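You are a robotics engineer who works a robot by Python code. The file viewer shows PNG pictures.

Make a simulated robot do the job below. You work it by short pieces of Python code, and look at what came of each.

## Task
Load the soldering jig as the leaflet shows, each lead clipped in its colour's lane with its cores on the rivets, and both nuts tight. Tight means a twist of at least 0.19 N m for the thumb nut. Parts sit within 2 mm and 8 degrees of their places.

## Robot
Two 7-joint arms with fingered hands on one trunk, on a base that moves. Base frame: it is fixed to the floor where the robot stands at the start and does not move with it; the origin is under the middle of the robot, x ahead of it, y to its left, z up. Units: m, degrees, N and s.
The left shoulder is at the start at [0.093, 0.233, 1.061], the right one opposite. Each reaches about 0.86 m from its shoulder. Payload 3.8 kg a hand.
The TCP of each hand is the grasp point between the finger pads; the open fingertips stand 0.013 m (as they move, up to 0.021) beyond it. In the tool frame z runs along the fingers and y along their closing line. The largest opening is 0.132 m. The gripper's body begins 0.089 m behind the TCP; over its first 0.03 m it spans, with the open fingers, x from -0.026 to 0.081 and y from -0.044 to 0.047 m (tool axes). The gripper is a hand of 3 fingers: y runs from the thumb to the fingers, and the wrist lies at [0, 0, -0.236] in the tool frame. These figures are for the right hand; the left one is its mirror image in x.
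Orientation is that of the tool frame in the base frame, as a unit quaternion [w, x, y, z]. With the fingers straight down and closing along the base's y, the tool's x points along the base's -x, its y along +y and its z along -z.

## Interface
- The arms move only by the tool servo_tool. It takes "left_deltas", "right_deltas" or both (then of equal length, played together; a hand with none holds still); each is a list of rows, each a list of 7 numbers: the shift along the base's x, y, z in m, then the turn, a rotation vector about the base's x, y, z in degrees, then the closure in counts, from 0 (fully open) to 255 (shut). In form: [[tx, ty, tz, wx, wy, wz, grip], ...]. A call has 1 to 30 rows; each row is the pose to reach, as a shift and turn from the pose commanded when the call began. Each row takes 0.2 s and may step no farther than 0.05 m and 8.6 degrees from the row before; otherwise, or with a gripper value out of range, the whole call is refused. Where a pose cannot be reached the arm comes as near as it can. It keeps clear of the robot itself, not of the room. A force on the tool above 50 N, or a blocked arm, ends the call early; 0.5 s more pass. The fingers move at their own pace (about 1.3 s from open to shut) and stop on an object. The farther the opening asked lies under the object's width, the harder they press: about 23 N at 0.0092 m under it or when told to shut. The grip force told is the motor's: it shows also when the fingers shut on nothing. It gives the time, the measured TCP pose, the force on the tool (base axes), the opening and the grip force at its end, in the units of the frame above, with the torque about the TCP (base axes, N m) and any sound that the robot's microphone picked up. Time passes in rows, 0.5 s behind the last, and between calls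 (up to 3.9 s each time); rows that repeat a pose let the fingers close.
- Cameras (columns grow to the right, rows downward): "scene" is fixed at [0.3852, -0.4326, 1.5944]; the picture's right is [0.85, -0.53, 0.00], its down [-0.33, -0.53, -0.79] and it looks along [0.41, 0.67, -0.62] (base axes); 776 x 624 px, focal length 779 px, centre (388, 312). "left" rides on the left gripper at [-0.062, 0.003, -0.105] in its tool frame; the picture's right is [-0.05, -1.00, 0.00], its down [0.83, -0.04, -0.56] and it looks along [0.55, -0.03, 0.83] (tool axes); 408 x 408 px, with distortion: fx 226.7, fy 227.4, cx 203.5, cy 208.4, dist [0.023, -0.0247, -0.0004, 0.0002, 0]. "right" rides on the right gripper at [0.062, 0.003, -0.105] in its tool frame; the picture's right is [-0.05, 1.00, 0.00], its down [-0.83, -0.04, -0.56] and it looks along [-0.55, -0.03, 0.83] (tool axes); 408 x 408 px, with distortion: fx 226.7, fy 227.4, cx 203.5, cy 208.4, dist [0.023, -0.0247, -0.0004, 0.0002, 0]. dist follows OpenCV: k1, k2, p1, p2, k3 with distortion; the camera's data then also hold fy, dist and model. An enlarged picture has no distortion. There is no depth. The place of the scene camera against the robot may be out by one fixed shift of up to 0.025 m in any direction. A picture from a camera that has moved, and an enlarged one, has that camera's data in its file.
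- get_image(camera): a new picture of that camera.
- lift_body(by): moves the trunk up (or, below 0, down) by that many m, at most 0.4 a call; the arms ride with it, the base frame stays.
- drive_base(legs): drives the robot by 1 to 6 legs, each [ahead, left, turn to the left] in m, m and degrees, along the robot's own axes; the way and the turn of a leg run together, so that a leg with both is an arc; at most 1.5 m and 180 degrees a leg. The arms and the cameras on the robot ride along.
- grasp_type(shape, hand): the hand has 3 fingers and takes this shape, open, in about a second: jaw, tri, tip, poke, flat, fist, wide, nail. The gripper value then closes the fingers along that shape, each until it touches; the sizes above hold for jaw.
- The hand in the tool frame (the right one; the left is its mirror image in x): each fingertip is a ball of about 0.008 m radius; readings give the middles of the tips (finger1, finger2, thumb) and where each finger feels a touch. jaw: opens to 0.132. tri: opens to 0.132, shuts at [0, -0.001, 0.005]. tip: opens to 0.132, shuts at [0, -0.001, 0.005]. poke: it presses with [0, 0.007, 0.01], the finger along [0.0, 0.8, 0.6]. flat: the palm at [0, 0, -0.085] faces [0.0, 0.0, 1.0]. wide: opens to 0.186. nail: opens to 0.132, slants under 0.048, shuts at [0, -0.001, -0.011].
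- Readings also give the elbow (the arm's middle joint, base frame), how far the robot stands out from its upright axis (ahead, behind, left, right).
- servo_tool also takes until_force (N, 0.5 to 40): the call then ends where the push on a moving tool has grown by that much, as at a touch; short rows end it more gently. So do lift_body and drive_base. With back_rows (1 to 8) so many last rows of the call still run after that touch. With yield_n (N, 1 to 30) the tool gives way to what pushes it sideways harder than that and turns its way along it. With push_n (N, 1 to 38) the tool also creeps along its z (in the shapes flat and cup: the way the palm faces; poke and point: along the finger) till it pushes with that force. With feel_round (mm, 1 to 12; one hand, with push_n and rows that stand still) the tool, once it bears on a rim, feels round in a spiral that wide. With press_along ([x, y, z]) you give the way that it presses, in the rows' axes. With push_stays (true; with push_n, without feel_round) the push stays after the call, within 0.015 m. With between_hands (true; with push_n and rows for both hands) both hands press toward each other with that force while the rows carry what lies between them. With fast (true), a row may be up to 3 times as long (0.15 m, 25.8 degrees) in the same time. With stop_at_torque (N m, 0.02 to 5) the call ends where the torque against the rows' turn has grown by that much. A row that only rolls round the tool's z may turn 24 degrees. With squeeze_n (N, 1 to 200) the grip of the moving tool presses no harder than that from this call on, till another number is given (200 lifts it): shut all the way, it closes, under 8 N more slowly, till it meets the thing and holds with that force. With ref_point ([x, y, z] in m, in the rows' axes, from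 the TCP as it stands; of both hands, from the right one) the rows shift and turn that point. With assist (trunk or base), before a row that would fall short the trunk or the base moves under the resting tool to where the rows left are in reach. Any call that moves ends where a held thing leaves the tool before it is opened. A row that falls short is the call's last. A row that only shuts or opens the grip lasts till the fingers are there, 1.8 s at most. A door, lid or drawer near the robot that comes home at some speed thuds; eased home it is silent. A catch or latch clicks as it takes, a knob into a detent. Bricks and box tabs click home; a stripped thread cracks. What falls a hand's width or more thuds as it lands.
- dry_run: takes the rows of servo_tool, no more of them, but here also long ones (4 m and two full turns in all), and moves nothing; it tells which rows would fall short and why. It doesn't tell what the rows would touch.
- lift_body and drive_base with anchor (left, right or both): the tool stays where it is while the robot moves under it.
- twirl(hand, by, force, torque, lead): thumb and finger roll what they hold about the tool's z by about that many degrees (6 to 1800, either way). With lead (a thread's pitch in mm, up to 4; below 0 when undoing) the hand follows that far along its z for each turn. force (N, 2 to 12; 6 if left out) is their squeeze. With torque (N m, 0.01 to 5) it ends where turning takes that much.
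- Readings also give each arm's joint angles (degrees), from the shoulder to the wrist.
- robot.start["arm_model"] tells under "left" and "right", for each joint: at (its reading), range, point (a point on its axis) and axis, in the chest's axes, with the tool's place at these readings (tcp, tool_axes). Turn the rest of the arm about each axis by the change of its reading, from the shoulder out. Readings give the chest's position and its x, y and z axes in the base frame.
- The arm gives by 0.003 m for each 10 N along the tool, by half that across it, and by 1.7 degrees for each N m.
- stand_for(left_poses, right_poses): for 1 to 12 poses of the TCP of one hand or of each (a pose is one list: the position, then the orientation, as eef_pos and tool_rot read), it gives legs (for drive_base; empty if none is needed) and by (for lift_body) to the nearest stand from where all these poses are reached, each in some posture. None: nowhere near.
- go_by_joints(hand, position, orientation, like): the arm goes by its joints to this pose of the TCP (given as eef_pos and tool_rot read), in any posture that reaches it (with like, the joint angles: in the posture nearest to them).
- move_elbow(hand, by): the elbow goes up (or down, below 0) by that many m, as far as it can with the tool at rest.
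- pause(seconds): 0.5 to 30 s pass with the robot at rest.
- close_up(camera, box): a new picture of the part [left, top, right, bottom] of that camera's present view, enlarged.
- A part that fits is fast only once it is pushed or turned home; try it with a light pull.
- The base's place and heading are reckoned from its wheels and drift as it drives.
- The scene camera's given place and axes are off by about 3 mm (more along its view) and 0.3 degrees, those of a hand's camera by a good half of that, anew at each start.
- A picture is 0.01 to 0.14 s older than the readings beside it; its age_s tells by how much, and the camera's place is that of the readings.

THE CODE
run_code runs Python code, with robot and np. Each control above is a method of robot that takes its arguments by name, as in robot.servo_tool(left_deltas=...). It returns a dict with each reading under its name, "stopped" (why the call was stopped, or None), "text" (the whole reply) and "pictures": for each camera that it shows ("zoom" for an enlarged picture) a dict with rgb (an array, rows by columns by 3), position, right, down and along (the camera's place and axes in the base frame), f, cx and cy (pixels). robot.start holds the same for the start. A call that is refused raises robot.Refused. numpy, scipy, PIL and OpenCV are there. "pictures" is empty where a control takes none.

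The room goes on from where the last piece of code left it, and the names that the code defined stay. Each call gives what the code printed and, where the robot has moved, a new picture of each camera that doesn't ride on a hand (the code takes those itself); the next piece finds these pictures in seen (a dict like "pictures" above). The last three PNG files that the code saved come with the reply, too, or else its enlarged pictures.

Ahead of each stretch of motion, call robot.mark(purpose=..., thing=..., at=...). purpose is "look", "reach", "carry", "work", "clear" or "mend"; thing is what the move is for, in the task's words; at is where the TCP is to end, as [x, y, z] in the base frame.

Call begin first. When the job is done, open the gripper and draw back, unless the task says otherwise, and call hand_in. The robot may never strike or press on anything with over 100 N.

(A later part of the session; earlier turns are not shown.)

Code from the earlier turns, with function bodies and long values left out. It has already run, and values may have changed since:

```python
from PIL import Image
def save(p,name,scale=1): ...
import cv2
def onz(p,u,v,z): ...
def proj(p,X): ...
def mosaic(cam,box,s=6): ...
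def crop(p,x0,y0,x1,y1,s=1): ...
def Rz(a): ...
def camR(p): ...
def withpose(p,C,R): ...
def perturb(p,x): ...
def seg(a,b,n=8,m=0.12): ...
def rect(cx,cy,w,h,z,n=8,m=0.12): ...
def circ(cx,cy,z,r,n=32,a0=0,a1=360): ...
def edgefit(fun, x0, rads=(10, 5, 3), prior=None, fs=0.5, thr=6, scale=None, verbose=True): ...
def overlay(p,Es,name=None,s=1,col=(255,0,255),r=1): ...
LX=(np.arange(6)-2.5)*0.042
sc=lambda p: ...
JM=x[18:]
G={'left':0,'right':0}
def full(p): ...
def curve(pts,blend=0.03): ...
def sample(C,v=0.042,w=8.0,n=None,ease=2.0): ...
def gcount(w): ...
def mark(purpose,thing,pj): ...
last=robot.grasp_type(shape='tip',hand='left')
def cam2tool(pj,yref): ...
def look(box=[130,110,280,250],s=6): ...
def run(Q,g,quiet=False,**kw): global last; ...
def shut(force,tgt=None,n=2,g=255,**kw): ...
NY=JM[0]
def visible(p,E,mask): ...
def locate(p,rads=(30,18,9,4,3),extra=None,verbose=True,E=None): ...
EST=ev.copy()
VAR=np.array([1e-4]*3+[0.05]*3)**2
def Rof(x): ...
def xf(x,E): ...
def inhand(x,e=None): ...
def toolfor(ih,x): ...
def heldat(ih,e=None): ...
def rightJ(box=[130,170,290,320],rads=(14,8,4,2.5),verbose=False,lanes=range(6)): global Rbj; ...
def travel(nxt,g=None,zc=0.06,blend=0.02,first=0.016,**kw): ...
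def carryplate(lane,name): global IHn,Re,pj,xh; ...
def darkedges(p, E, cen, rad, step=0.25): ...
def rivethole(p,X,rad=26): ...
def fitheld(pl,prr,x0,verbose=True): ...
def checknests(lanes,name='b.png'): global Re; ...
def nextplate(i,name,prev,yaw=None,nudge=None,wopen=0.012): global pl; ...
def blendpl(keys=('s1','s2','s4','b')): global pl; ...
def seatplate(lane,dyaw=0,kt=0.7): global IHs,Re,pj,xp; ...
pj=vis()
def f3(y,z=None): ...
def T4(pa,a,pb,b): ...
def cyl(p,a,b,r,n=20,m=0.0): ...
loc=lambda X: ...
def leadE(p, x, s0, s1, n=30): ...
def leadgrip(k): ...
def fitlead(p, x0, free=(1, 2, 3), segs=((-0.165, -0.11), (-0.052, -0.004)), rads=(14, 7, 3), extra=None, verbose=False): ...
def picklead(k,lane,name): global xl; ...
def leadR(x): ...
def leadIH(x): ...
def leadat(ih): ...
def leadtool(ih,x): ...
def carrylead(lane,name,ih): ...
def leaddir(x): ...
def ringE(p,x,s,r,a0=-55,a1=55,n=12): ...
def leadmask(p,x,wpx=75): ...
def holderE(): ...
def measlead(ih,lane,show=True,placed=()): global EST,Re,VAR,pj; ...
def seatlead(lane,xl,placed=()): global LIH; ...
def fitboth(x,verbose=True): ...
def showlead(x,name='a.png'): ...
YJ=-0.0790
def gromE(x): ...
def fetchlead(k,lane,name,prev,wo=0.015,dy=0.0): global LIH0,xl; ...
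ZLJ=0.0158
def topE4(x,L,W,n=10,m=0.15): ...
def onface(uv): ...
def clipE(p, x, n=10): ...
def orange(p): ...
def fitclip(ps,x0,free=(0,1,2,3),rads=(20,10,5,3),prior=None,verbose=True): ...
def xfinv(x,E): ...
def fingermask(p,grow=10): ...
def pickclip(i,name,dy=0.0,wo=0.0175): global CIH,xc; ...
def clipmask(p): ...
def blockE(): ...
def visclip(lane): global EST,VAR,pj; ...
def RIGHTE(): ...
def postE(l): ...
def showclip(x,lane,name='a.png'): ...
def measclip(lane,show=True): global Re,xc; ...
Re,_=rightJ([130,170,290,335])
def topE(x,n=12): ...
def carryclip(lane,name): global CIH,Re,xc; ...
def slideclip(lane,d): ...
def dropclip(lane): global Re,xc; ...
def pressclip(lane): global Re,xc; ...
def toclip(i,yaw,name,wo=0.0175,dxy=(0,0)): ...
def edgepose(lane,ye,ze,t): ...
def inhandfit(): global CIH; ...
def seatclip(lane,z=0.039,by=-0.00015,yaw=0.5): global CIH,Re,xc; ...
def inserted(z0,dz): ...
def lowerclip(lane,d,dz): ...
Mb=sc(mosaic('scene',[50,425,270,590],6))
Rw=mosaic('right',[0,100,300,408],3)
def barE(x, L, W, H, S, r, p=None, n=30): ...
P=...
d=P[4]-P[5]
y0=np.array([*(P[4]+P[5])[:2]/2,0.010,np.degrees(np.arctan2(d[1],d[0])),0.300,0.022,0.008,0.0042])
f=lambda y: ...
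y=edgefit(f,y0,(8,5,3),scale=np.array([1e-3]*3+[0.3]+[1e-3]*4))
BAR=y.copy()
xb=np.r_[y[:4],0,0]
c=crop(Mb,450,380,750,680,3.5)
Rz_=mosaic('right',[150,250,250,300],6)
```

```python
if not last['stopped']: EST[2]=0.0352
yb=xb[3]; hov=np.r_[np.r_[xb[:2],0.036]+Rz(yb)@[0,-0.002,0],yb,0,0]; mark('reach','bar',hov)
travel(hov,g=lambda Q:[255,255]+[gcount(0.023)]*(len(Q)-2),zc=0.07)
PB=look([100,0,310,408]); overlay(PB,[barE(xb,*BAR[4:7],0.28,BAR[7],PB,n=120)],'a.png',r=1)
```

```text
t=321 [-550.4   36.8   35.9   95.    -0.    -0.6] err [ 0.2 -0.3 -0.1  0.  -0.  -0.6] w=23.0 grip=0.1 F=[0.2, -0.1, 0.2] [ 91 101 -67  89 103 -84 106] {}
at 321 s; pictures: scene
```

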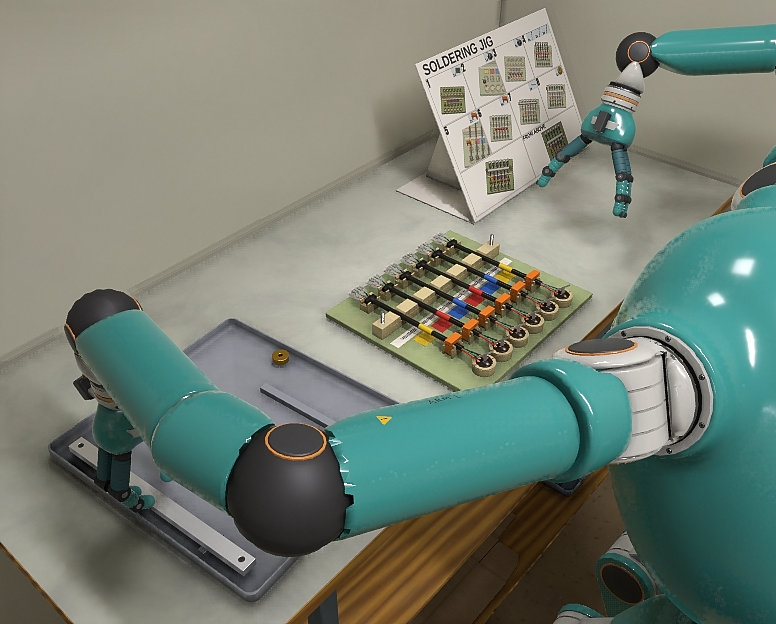

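```python
def fitbar(ps,x0,free,rads=(20,10,5,3),prior=None,masks=None,verbose=True,n=120):
    x0=full(x0); free=list(free); Es=[]
    for i,p in enumerate(ps):
        E=barE(x0,*BAR[4:7],0.28,BAR[7],p,n=n); m=masks[i] if masks else fingermask(p,6)
        uv=np.round(proj(p,E[:,:3])).astype(int); h,w=p['rgb'].shape[:2]; ok=(uv[:,0]>20)&(uv[:,1]>20)&(uv[:,0]<w-20)&(uv[:,1]<h-20)&((E[:,:3]-p['position'])@np.array(p['along'])>0.02)
        ok[ok]=~m[uv[ok,1],uv[ok,0]]; Es.append(xfinv(x0,E[ok]))
    def mk(y): x=x0.copy(); x[free]+=y; return x
    y=edgefit(lambda y:[(p,xf(mk(y),E)) for p,E in zip(ps,Es)],np.zeros(len(free)),rads,None if prior is None else np.array(prior)[free],scale=np.array([1e-3]*3+[0.5]*3)[free],verbose=verbose)
    return mk(y),[xf(mk(y),E) for E in Es]
xl,Es=fitbar([PB],xb,(0,1,2,3)); print(np.round(xl*[1000,1000,1000,1,1,1],2),np.round((xl-xb)*[1000,1000,1000,1,1,1],2))
im=overlay(PB,Es+[xf(xl,seg((-0.1,0.0247,-0.0033),(0.1,0.0247,-0.0033),60,0))],r=2); im.resize((im.width*6//10,im.height*6//10)).save('a.png')
SJ=sc(mosaic('scene',[320,225,600,400],6)); save(SJ,'b.png')
```

```text
edges 143 inliers 143 med 0.13
[-551.92   36.14   11.89   94.93    0.      0.  ] [ 0.61 -0.74  2.12 -0.05  0.    0.  ]
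at 321 s; pictures: a.png, b.png
```

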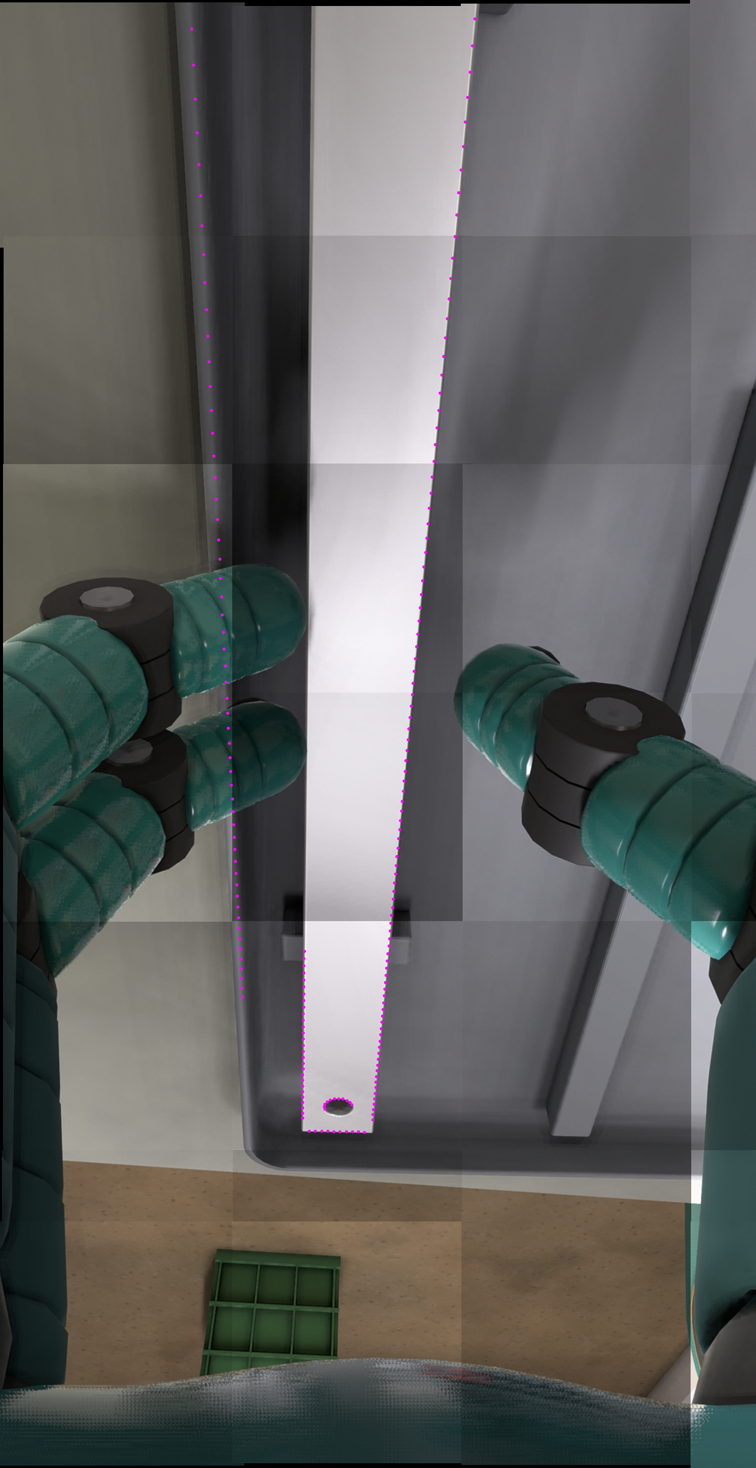

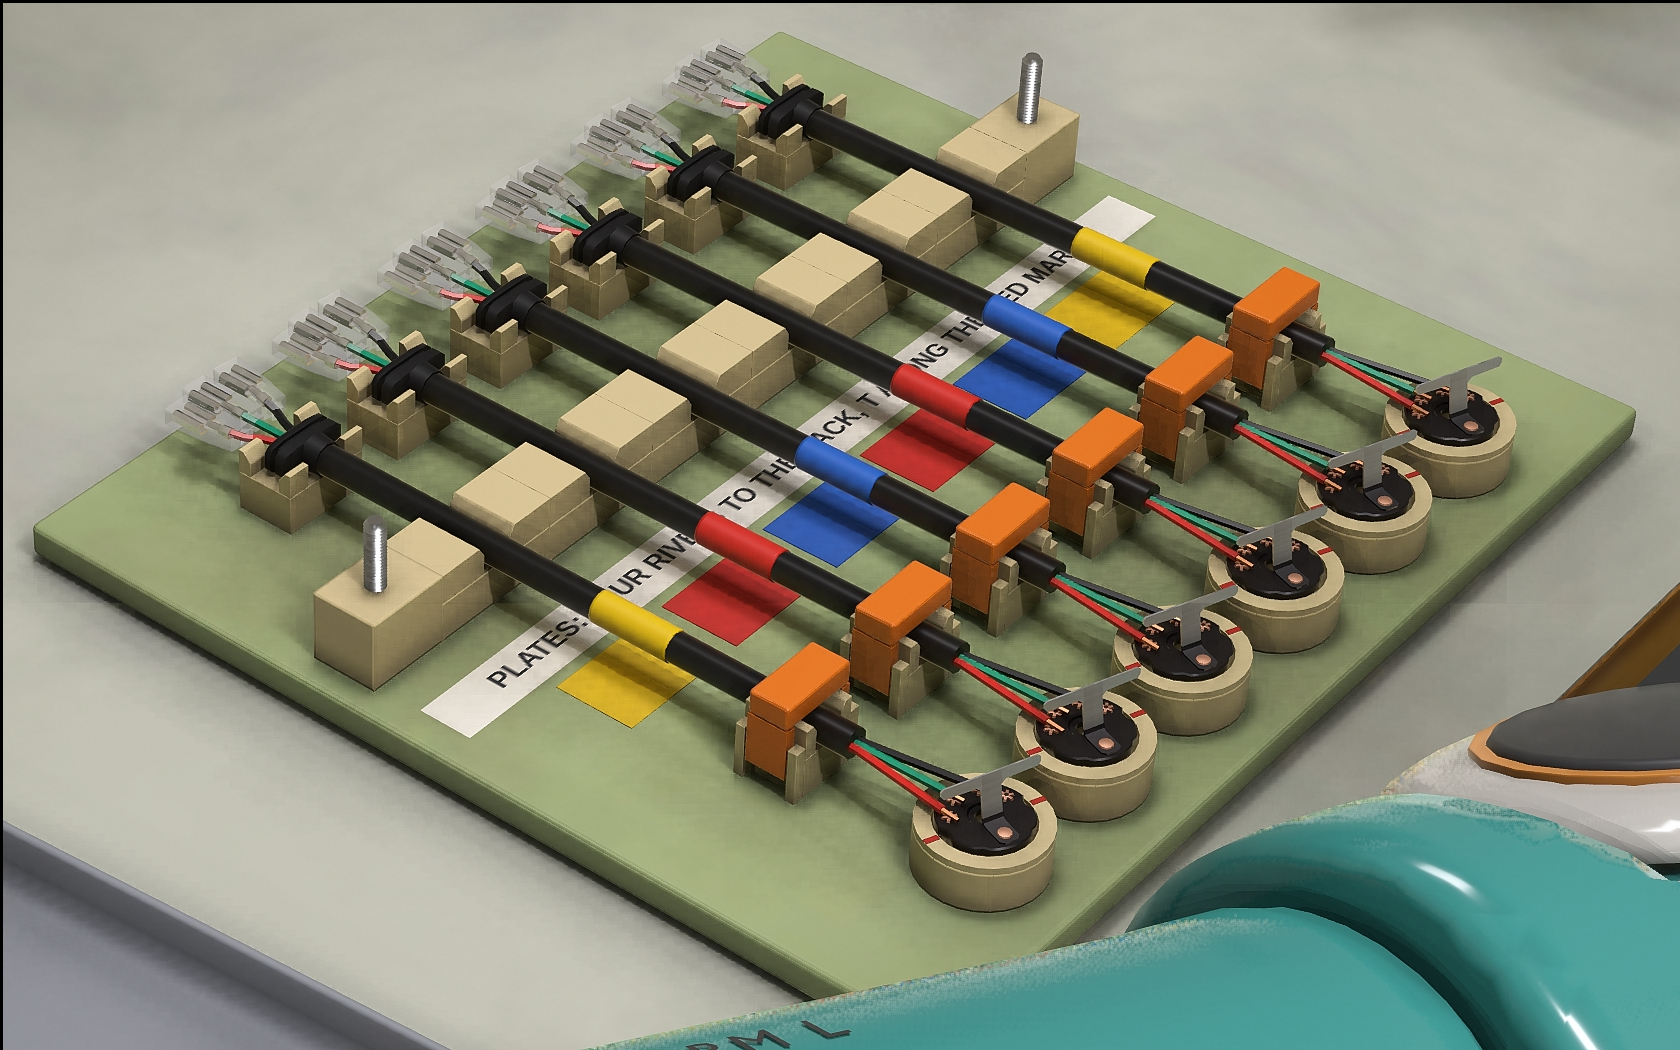

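```python
yb=xl[3]; c0=np.r_[xl[0],xl[1]-0.0004,0]
def bp(u,z): return np.r_[c0+Rz(yb)@[0,u,z],yb,0,0]
Q=np.array([bp(u/1000,z/1000) for u,z in [(-2.2,33),(-2.4,27.5),(-2.5,22.5),(-3.0,20.3),(-5,20),(-7.8,20),(-9.7,19.8),(-9.3,18.3),(-8.5,16),(-8.3,13.6),(-8.3,12.3)]])
mark('reach','bar',Q[-1]); run(Q,G['left'],until_force=10)
p=look([100,0,310,408]); x1,Es=fitbar([p],np.r_[bp(-0.007,0.011)[:3],yb,0,0],(0,1,2,3)); print(np.round(Rz(yb).T@(x1[:3]-c0)*1000,2),round(x1[3],2))
im=overlay(p,Es,r=2); im.resize((im.width*5//10,im.height*5//10)).save('a.png')
```

```text
t=324 [-543.7   36.2   12.5   94.3    0.     0.1] err [-0.1 -0.3  0.2 -0.6  0.   0.1] w=23.2 grip=0.1 F=[-0.4, -0.2, -0.3] [ 89 100 -68  91 102 -81 108] {}
edges 171 inliers 163 med 0.18
[-1.59 -7.26 11.34] 93.72
at 323 s; pictures: scene, a.png
```

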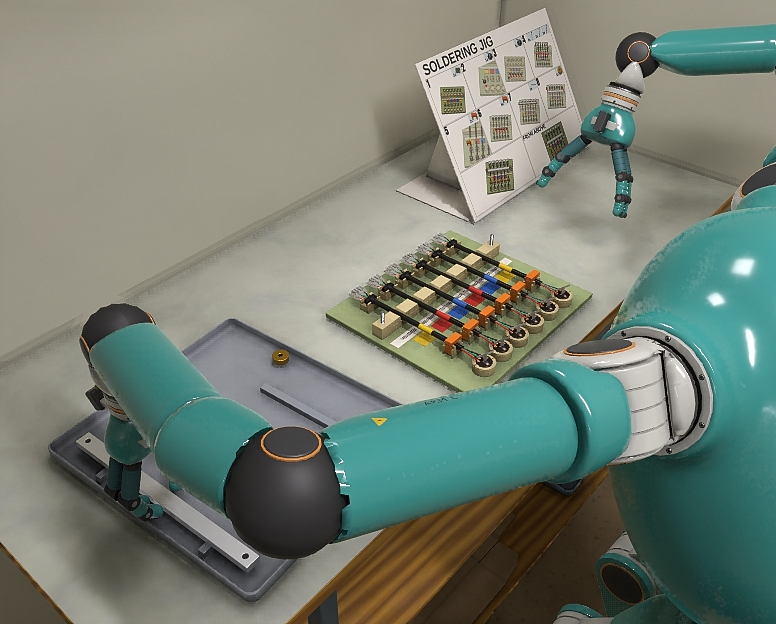

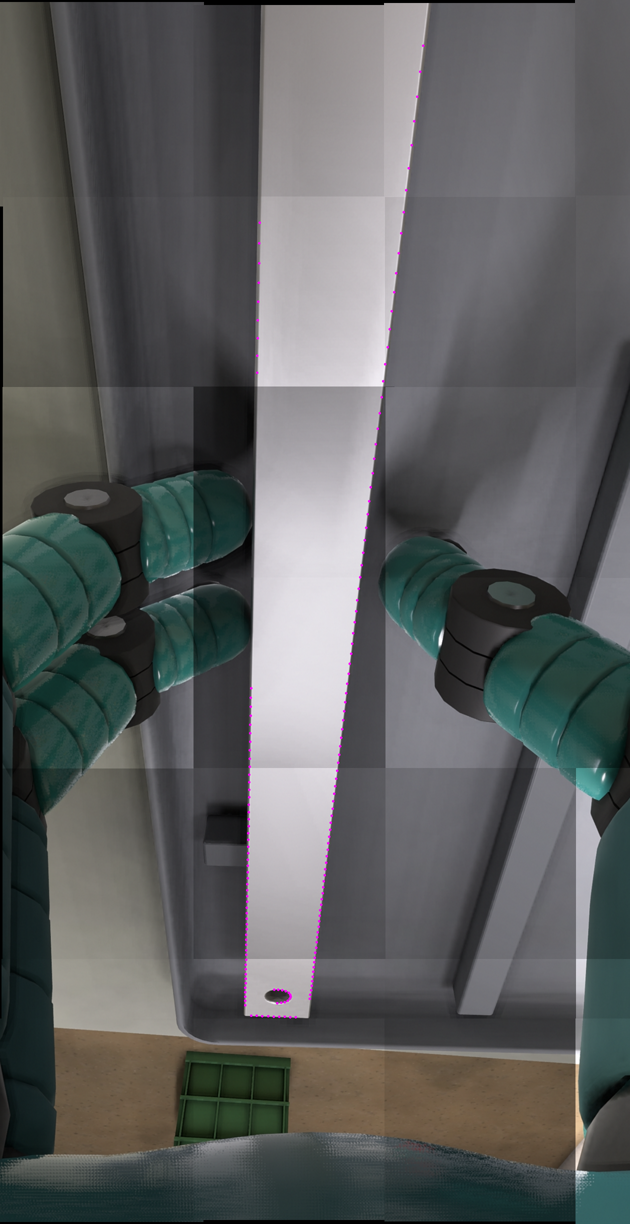

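```python
shut(20)
p=look([100,0,310,408]); x1,Es=fitbar([p],x1,(0,1,2,3,4)); BIH=inhand(x1); print('in hand',np.round(BIH[0]*1000,2),np.round(x1[3:]-EST[3:],2))
im=overlay(p,Es,r=2); im.resize((im.width*5//10,im.height*5//10)).save('a.png')
e3=EST[3]; EST[3]=0; hovB=toolfor(BIH,(0,0.0435,0.060,0)); EST[3]=e3; print(np.round(hovB*[1000,1000,1000,1,1,1],1))
```

```text
t=324 [-543.7   36.1   12.3   94.3    0.     0.1] err [-0.1 -0.2 -0.4  0.  -0.   0. ] w=16.9 grip=20.2 F=[0.7, 0.4, -0.1] [ 89 100 -68  91 102 -81 108] {'left_mean force': [-0.09, -0.06, 0.04], 'left_touch': [[-0.0108, 0.0115, 0.0058], [0.0115, 0.0104, 0.0057], [0.0004, -0.0091, 0.0042]]}
edges 119 inliers 119 med 0.15
in hand [0.12 0.23 0.54] [-0.53 -0.28 -0.13]
[ 0.1 43.3 60.5  0.5  0.1 -0.3]
at 325 s; pictures: scene, a.png
```

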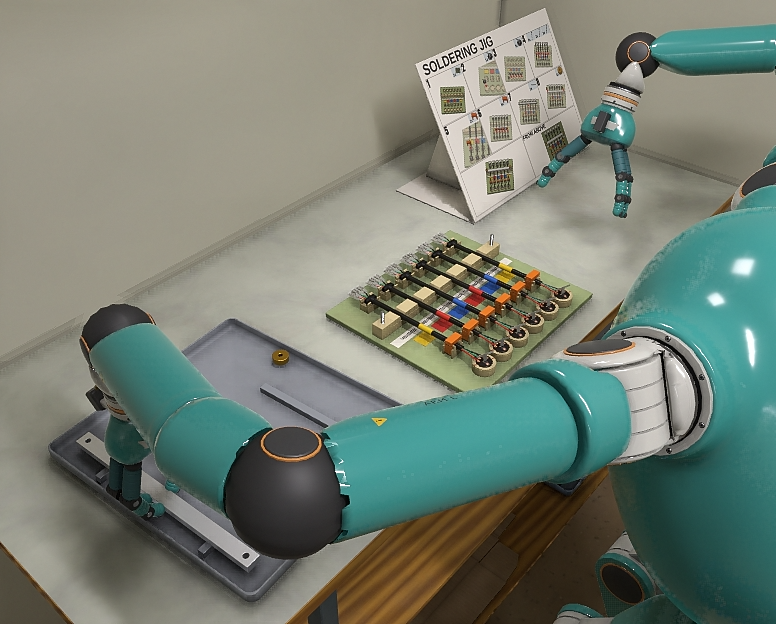

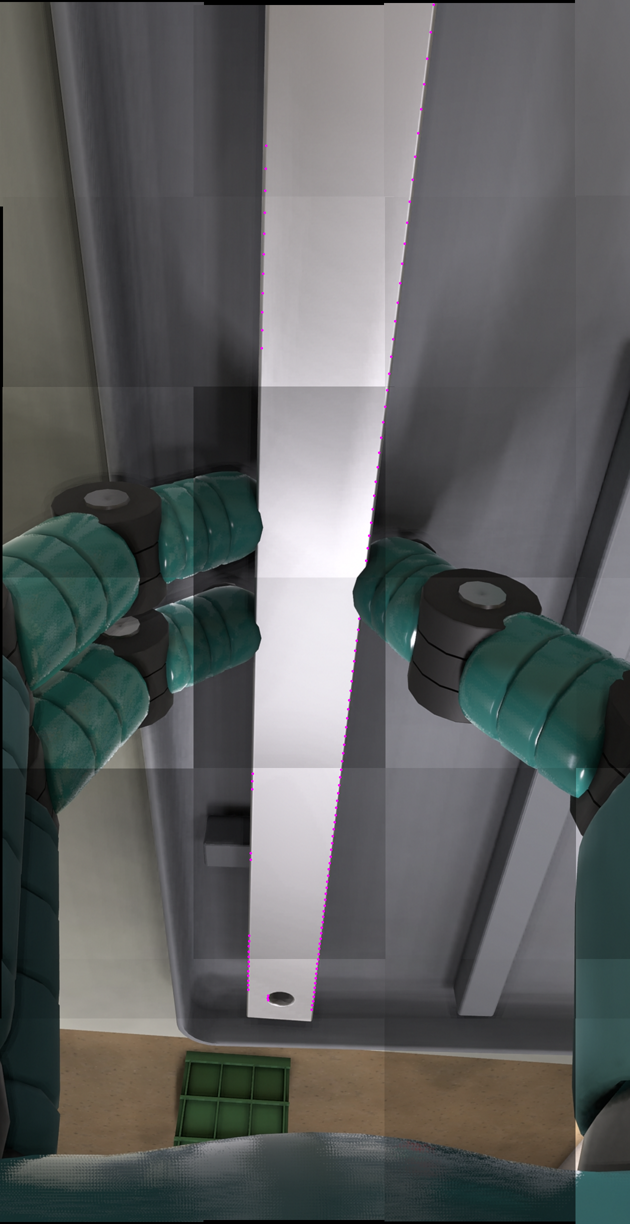

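```python
hovB=np.array([0.0013,0.0433,0.061,0.5,0.1,0]); mark('carry','bar',hovB)
e=EST.copy(); wp=[e+[0,0,0.02,0,0,0],np.r_[e[:2],0.085,e[3],0,0],np.r_[hovB[:2],0.085,hovB[3:]],hovB]
Q=sample(curve([EST]+wp,0.03),0.034,7.0,ease=3.0); print(len(Q),np.round(Q[:4,2]*1000,1),np.round(Q[-5:,:3]*1000,0).tolist())
if len(Q)<=30: run(Q,G['left'])
PB=look([0,0,408,408]); im=Image.fromarray(PB['rgb']); im.resize((1224,1224)).save('a.png')
Rw=mosaic('right',[80,160,230,300],6); Image.fromarray(Rw['rgb']).rotate(180).save('b.png')
```

```text
22 [18.1 34.8 62.4 84.2] [[-63.0, 42.0, 85.0], [-30.0, 43.0, 85.0], [-3.0, 43.0, 81.0], [1.0, 43.0, 66.0], [1.0, 43.0, 61.0]]
t=329 [ 1.7 43.3 60.6  0.9 -0.1  0.1] err [ 0.5 -0.  -0.4  0.4 -0.2  0.1] w=16.4 grip=20.0 F=[0.0, -0.6, -1.3] [116  30 -66  85  90 -99  81] {'left_touch': [[-0.0111, 0.0108, 0.0045], [0.0116, 0.011, 0.0053], [0.0001, -0.0086, 0.0044]]}
at 329 s; pictures: scene, a.png, b.png
```

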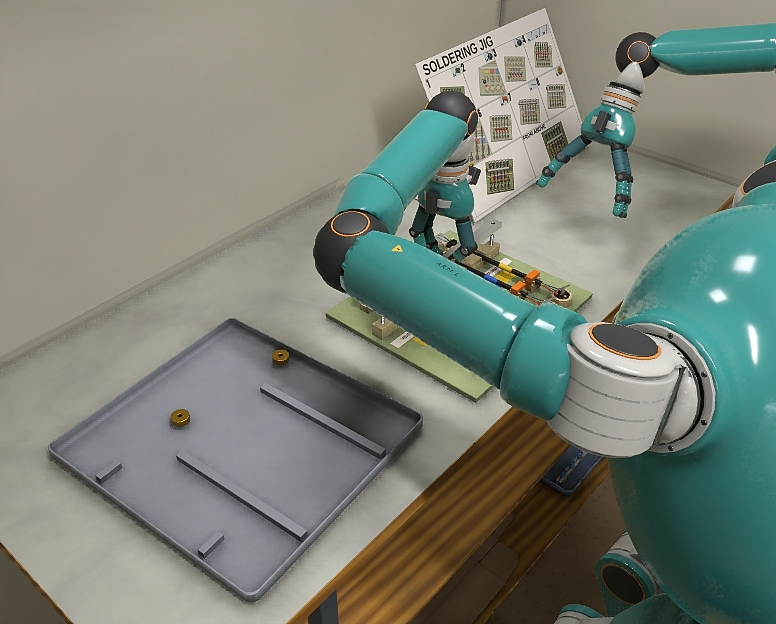

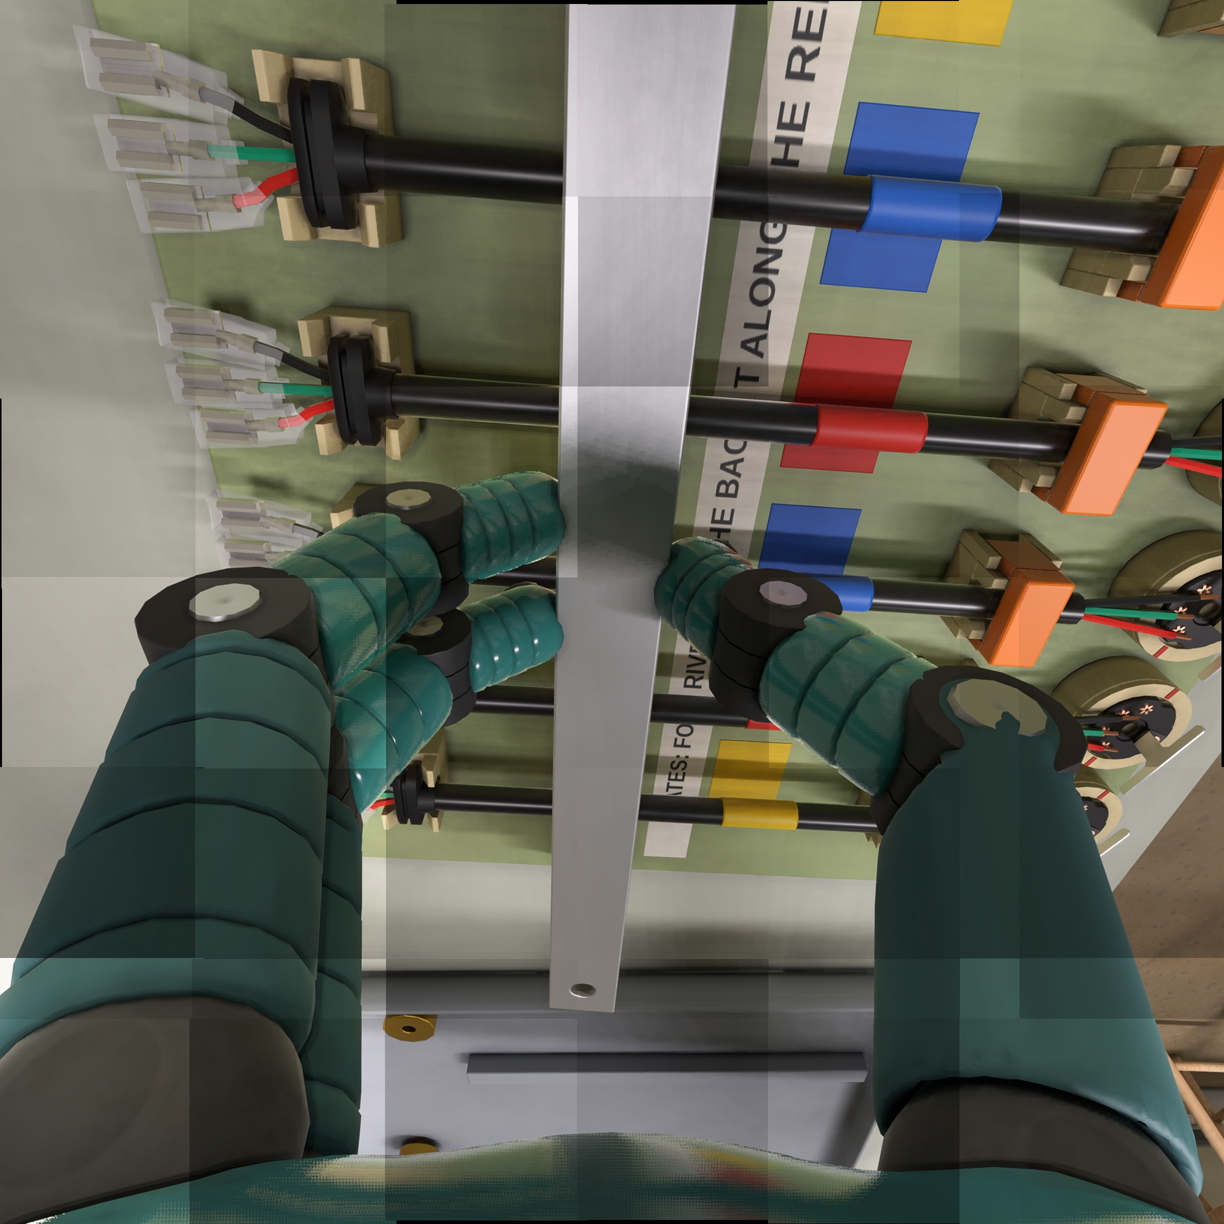

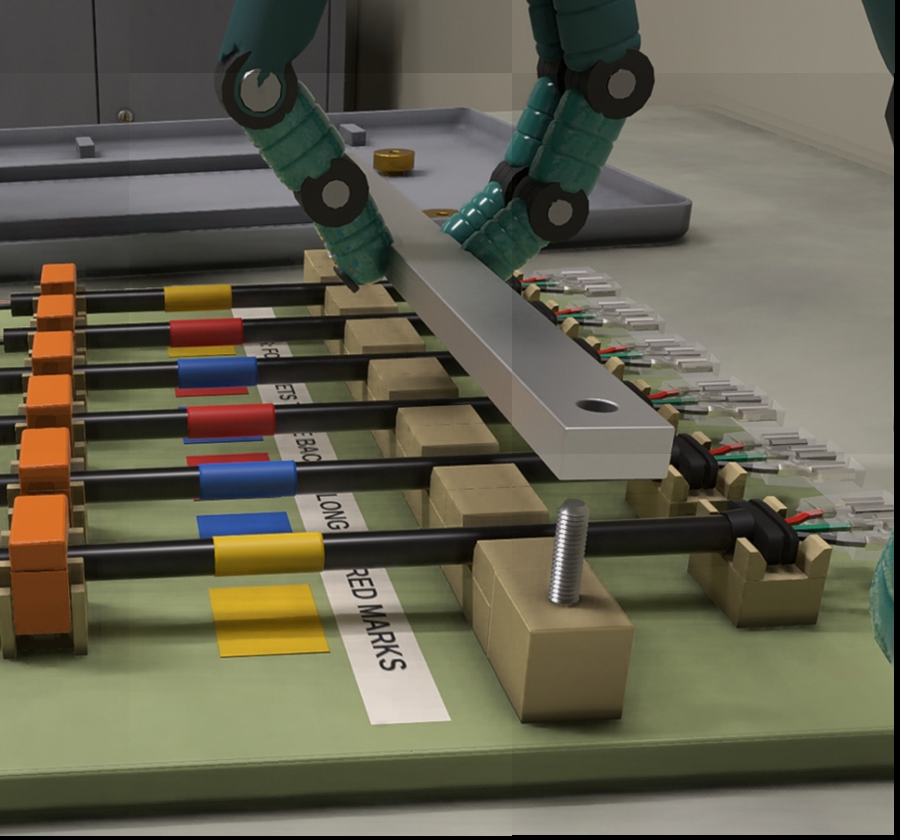

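```python
SY=0.0435
def studE(p,s,z0=0.023,z1=0.039,n=10): return cyl(p,(s*0.14,SY,z0),(s*0.14,SY,z1),0.003,n)
def combE(s): return np.vstack([seg((s*0.152,SY-0.01,0.0207),(s*0.152,SY+0.01,0.0207),10,0.1)]+[seg((s*0.152,SY+t*0.01,0.002),(s*0.152,SY+t*0.01,0.019),8) for t in (-1,1)])
def barmask(p,x,grow=8):
    C=xf(x,np.array([[sx*BAR[4]/2,sy*BAR[5]/2,-sz*BAR[6]] for sx in np.linspace(-1,1,41) for sy in (-1,1) for sz in (0,1)])); C=C[(C-p['position'])@p['along']>0.03]
    m=np.zeros(p['rgb'].shape[:2],np.uint8); cv2.fillConvexPoly(m,cv2.convexHull(np.round(proj(p,C)).astype(np.int32)),1); return cv2.dilate(m,np.ones((2*grow+1,)*2,np.uint8))>0
def teal(p,g=8):
    m=fingermask(p,3); return cv2.dilate(m.astype(np.uint8),np.ones((2*g+1,)*2,np.uint8))>0
def visjig(xbar=None,box=[0,0,408,370]):
    global EST,VAR,pj
    p=look(box); m=np.zeros(p['rgb'].shape[:2],bool) if xbar is None else barmask(p,xbar,20)
    for l in range(6): m|=leadmask(p,np.array([LX[l],YJ,ZLJ,-90,0]))
    E=np.vstack([rect(x,-0.0115,0.032,0.024,0,12) for x in LX]+[rect(0,0.012,0.3,0.016,0,60,0.02)]+[circ(x,NY,JM[1],JM[2],48) for x in LX])
    pj=locate(p,(24,14,8,4,3),extra=m,E=E); ev=cam2tool(pj,EST[3]); print('vision diff',np.round((ev-EST)*[1000,1000,1000,1,1,1],2)); EST=ev; VAR=np.array([1e-4]*3+[0.05]*3)**2
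    return visible(pj,E,m|fingermask(pj))
def measbar(show=True):
    global xB,Re,Sr
    x0=heldat(BIH); Ev=visjig(x0); x0=heldat(BIH)
    Re,dx=rightJ([80,160,290,335],verbose=True); Sr=sc(mosaic('scene',[470,205,520,265],6))
    xB,Es=fitbar([pj,Re],x0,range(6),(30,16,8,4,3),masks=[teal(pj),teal(Re)],n=60)
    H=xf(xB,np.array([[s*0.14,0,-BAR[6]] for s in (-1,1)])); print('bar',np.round(xB*[1000,1000,1000,1,1,1],2),'holes L',np.round((H[0]-[-0.14,SY,0])*1000,2),'R',np.round((H[1]-[0.14,SY,0])*1000,2))
    if show:
        a=overlay(pj,[Es[0],Ev],r=2); a.resize((a.width//2,a.height//2)).save('a.png')
        overlay(Re,[Es[1],studE(Re,1),studE(Re,-1),combE(1),RIGHTE()],r=1).rotate(180).save('b.png')
        c=crop(Sr,0,0,299,359,3); overlay(c,[barE(xB,*BAR[4:7],0.28,BAR[7],c),studE(c,1),combE(1)],'c.png',r=1)
    return H
BIH=(BIH[0]+[0.0012,0,0],BIH[1]); H=measbar()
```

```text
edges 322 inliers 319 med 0.17
vision diff [ 0.08  0.08  0.15  0.15  0.08 -0.27]
edges 249 inliers 238 med 0.14
edges 213 inliers 154 med 0.5
bar [ 2.83 43.32 60.43  0.67 -2.47 -0.79] holes L [ 3.   -2.31 48.06] R [ 2.96  1.04 51.77]
at 329 s; pictures: a.png, b.png, c.png
```

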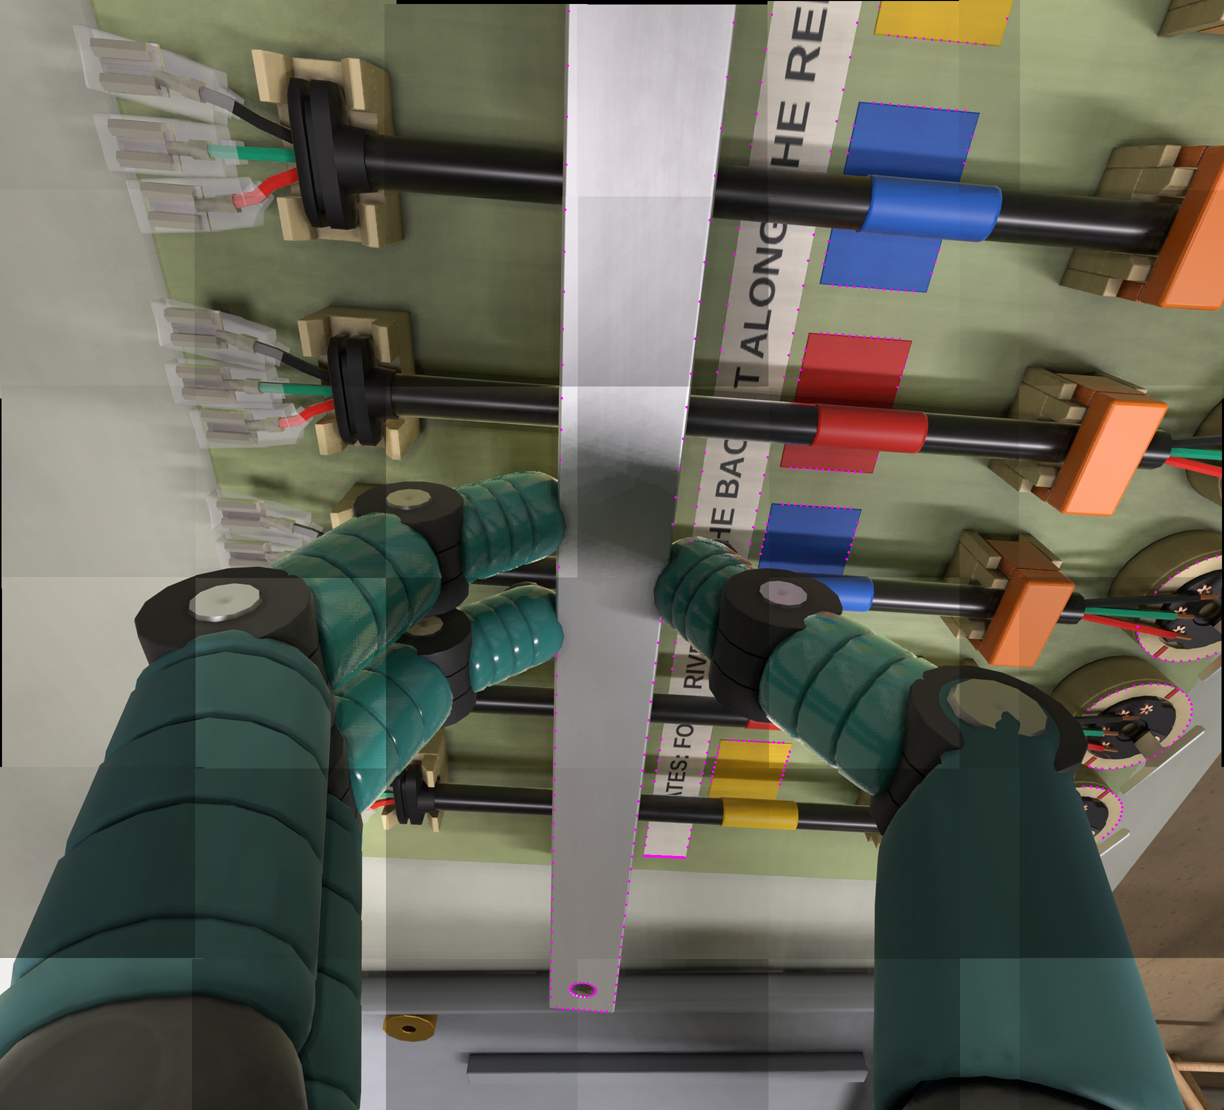

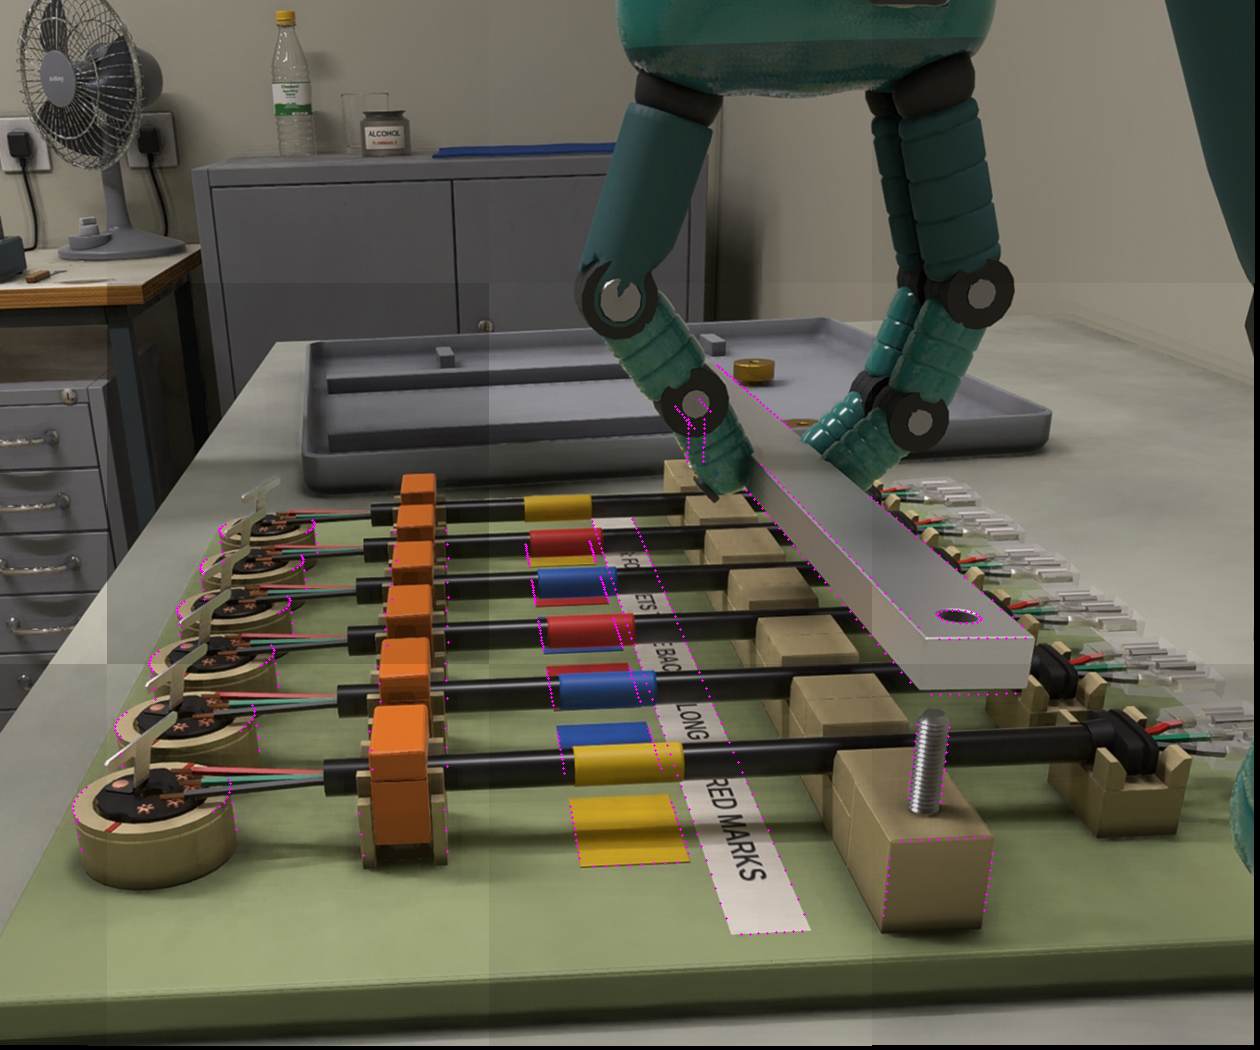

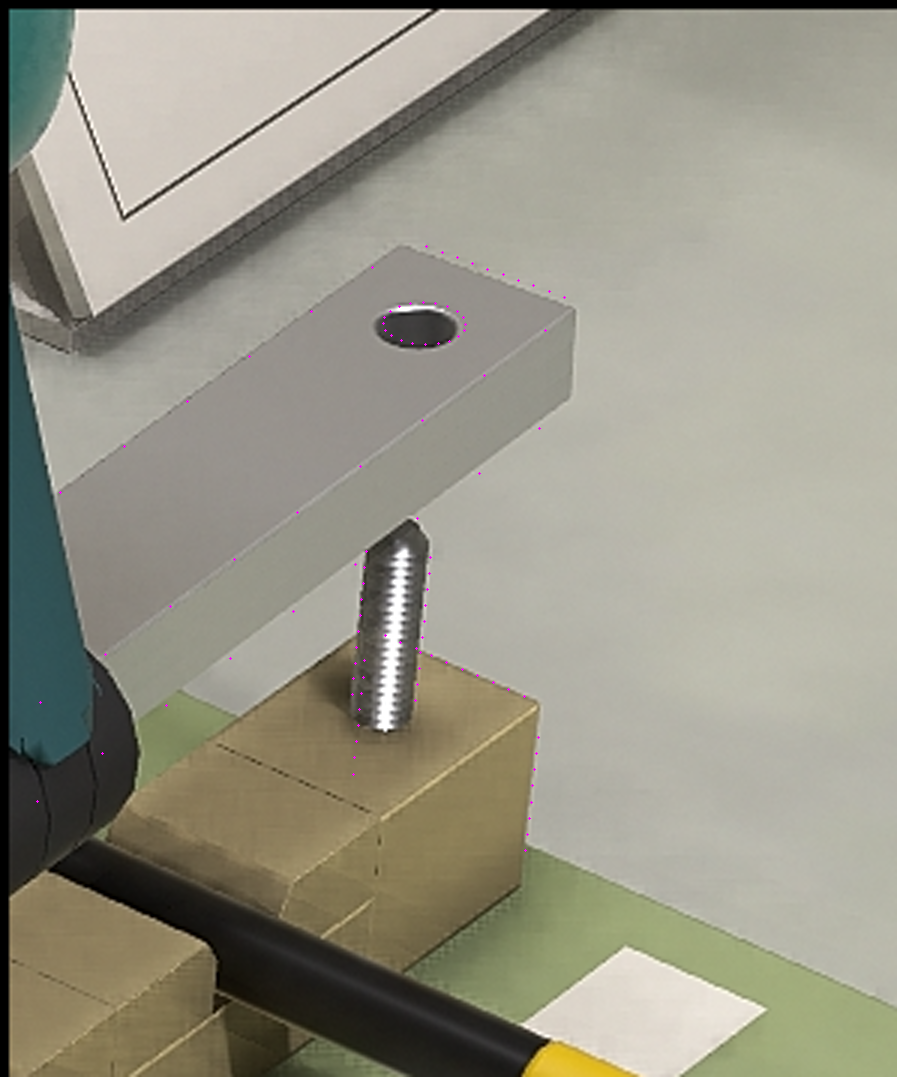

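```python
Ej=np.vstack([rect(x,-0.0115,0.032,0.024,0,12) for x in LX]+[rect(0,0.012,0.3,0.016,0,60,0.02)]+[circ(x,NY,JM[1],JM[2],48) for x in LX])
m=np.zeros(SJ['rgb'].shape[:2],bool)
for l in range(6): m|=leadmask(SJ,np.array([LX[l],YJ,ZLJ,-90,0]))
Ev=visible(SJ,Ej,m|teal(SJ)); dx=edgefit(lambda x:[(perturb(SJ,x),Ev)],np.zeros(6),(5,3,2),np.array([.002]*3+[.002]*3)); SJ2=perturb(SJ,dx); print(np.round(dx*1000,2))
for s in (-1,1): print('shift px',np.round(proj(SJ2,np.array([s*0.14,SY,0.03]))-proj(SJ,np.array([s*0.14,SY,0.03])),2))
f=lambda y:[(SJ2,np.vstack([cyl(SJ2,(s*y[0],y[1],0.023),(s*y[0],y[1],0.038),y[2],14) for s in (-1,1)])),(Re,cyl(Re,(y[0],y[1],0.023),(y[0],y[1],0.038),y[2],14))]
y=edgefit(f,[0.14,SY,0.003],(4,3)); print('studs',np.round(y*1000,2))
for p_,s in ((SJ2,-1),(SJ2,1),(Re,1)):
    yy=edgefit(lambda y:[(p_,cyl(p_,(s*0.14,y[0],0.023),(s*0.14,y[0],0.038),y[1],14))],[SY,0.003],(4,3),verbose=False); print(s,np.round(yy*1000,2))
sc=lambda p: withpose(p,SJ2['position'],camR(SJ2))
Sr=sc(Sr); ms=[teal(pj),teal(Re),teal(Sr)]; ps=[pj,Re,Sr]
def barall(y):
    out=[]
    for p_,m_ in zip(ps,ms):
        E0=barE(xB,*BAR[4:7],0.28,BAR[7],p_,n=120); uv=np.round(proj(p_,E0[:,:3])).astype(int); h,w=m_.shape; ok=(uv[:,0]>15)&(uv[:,1]>15)&(uv[:,0]<w-15)&(uv[:,1]<h-15)&((E0[:,:3]-p_['position'])@np.array(p_['along'])>0.02); ok[ok]=~m_[uv[ok,1],uv[ok,0]]
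        out.append((p_,barE(y[:6],y[6],y[7],y[8],0.28,y[9],p_,n=120)[ok]))
    return out
y=edgefit(barall,np.r_[xB,BAR[4],BAR[5],0.0097,BAR[7]],(6,4,3),scale=np.array([1e-3]*3+[0.5]*3+[1e-3]*4)); print(np.round(y*([1000]*3+[1]*3+[1000]*4),2))
yB=y.copy(); H=xf(y[:6],np.array([[s*0.14,0,-y[8]] for s in (-1,1)])); print(np.round((H-[[-0.14,SY,0],[0.14,SY,0]])*1000,2))
o=barall(y); c=crop(Sr,0,0,299,359,3); overlay(c,[o[2][1],studE(c,1),combE(1)],'c.png',r=1)
c=crop(Re,200,100,480,480,3); overlay(c,[o[1][1],studE(c,1),combE(1)],r=1).rotate(180).save('b.png')
c=crop(pj,1040,1850,1300,2080,3); overlay(c,[o[0][1]],'a.png',r=1)
```

```text
edges 551 inliers 551 med 0.09
[-0.09 -0.36 -0.04  0.13  0.06  0.01]
shift px [-0.45 -0.7 ]
shift px [-0.49 -0.58]
edges 72 inliers 71 med 0.09
studs [139.98  43.58   2.89]
-1 [43.55  2.9 ]
1 [43.59  2.9 ]
1 [43.62  2.84]
edges 512 inliers 409 med 0.29
[  1.96  43.49  59.99   0.69  -2.56  -0.81 303.68  19.81   9.6    3.64]
[[ 2.12 -2.17 48.49]
 [ 2.08  1.3  52.31]]
at 329 s; pictures: c.png, b.png, a.png
```

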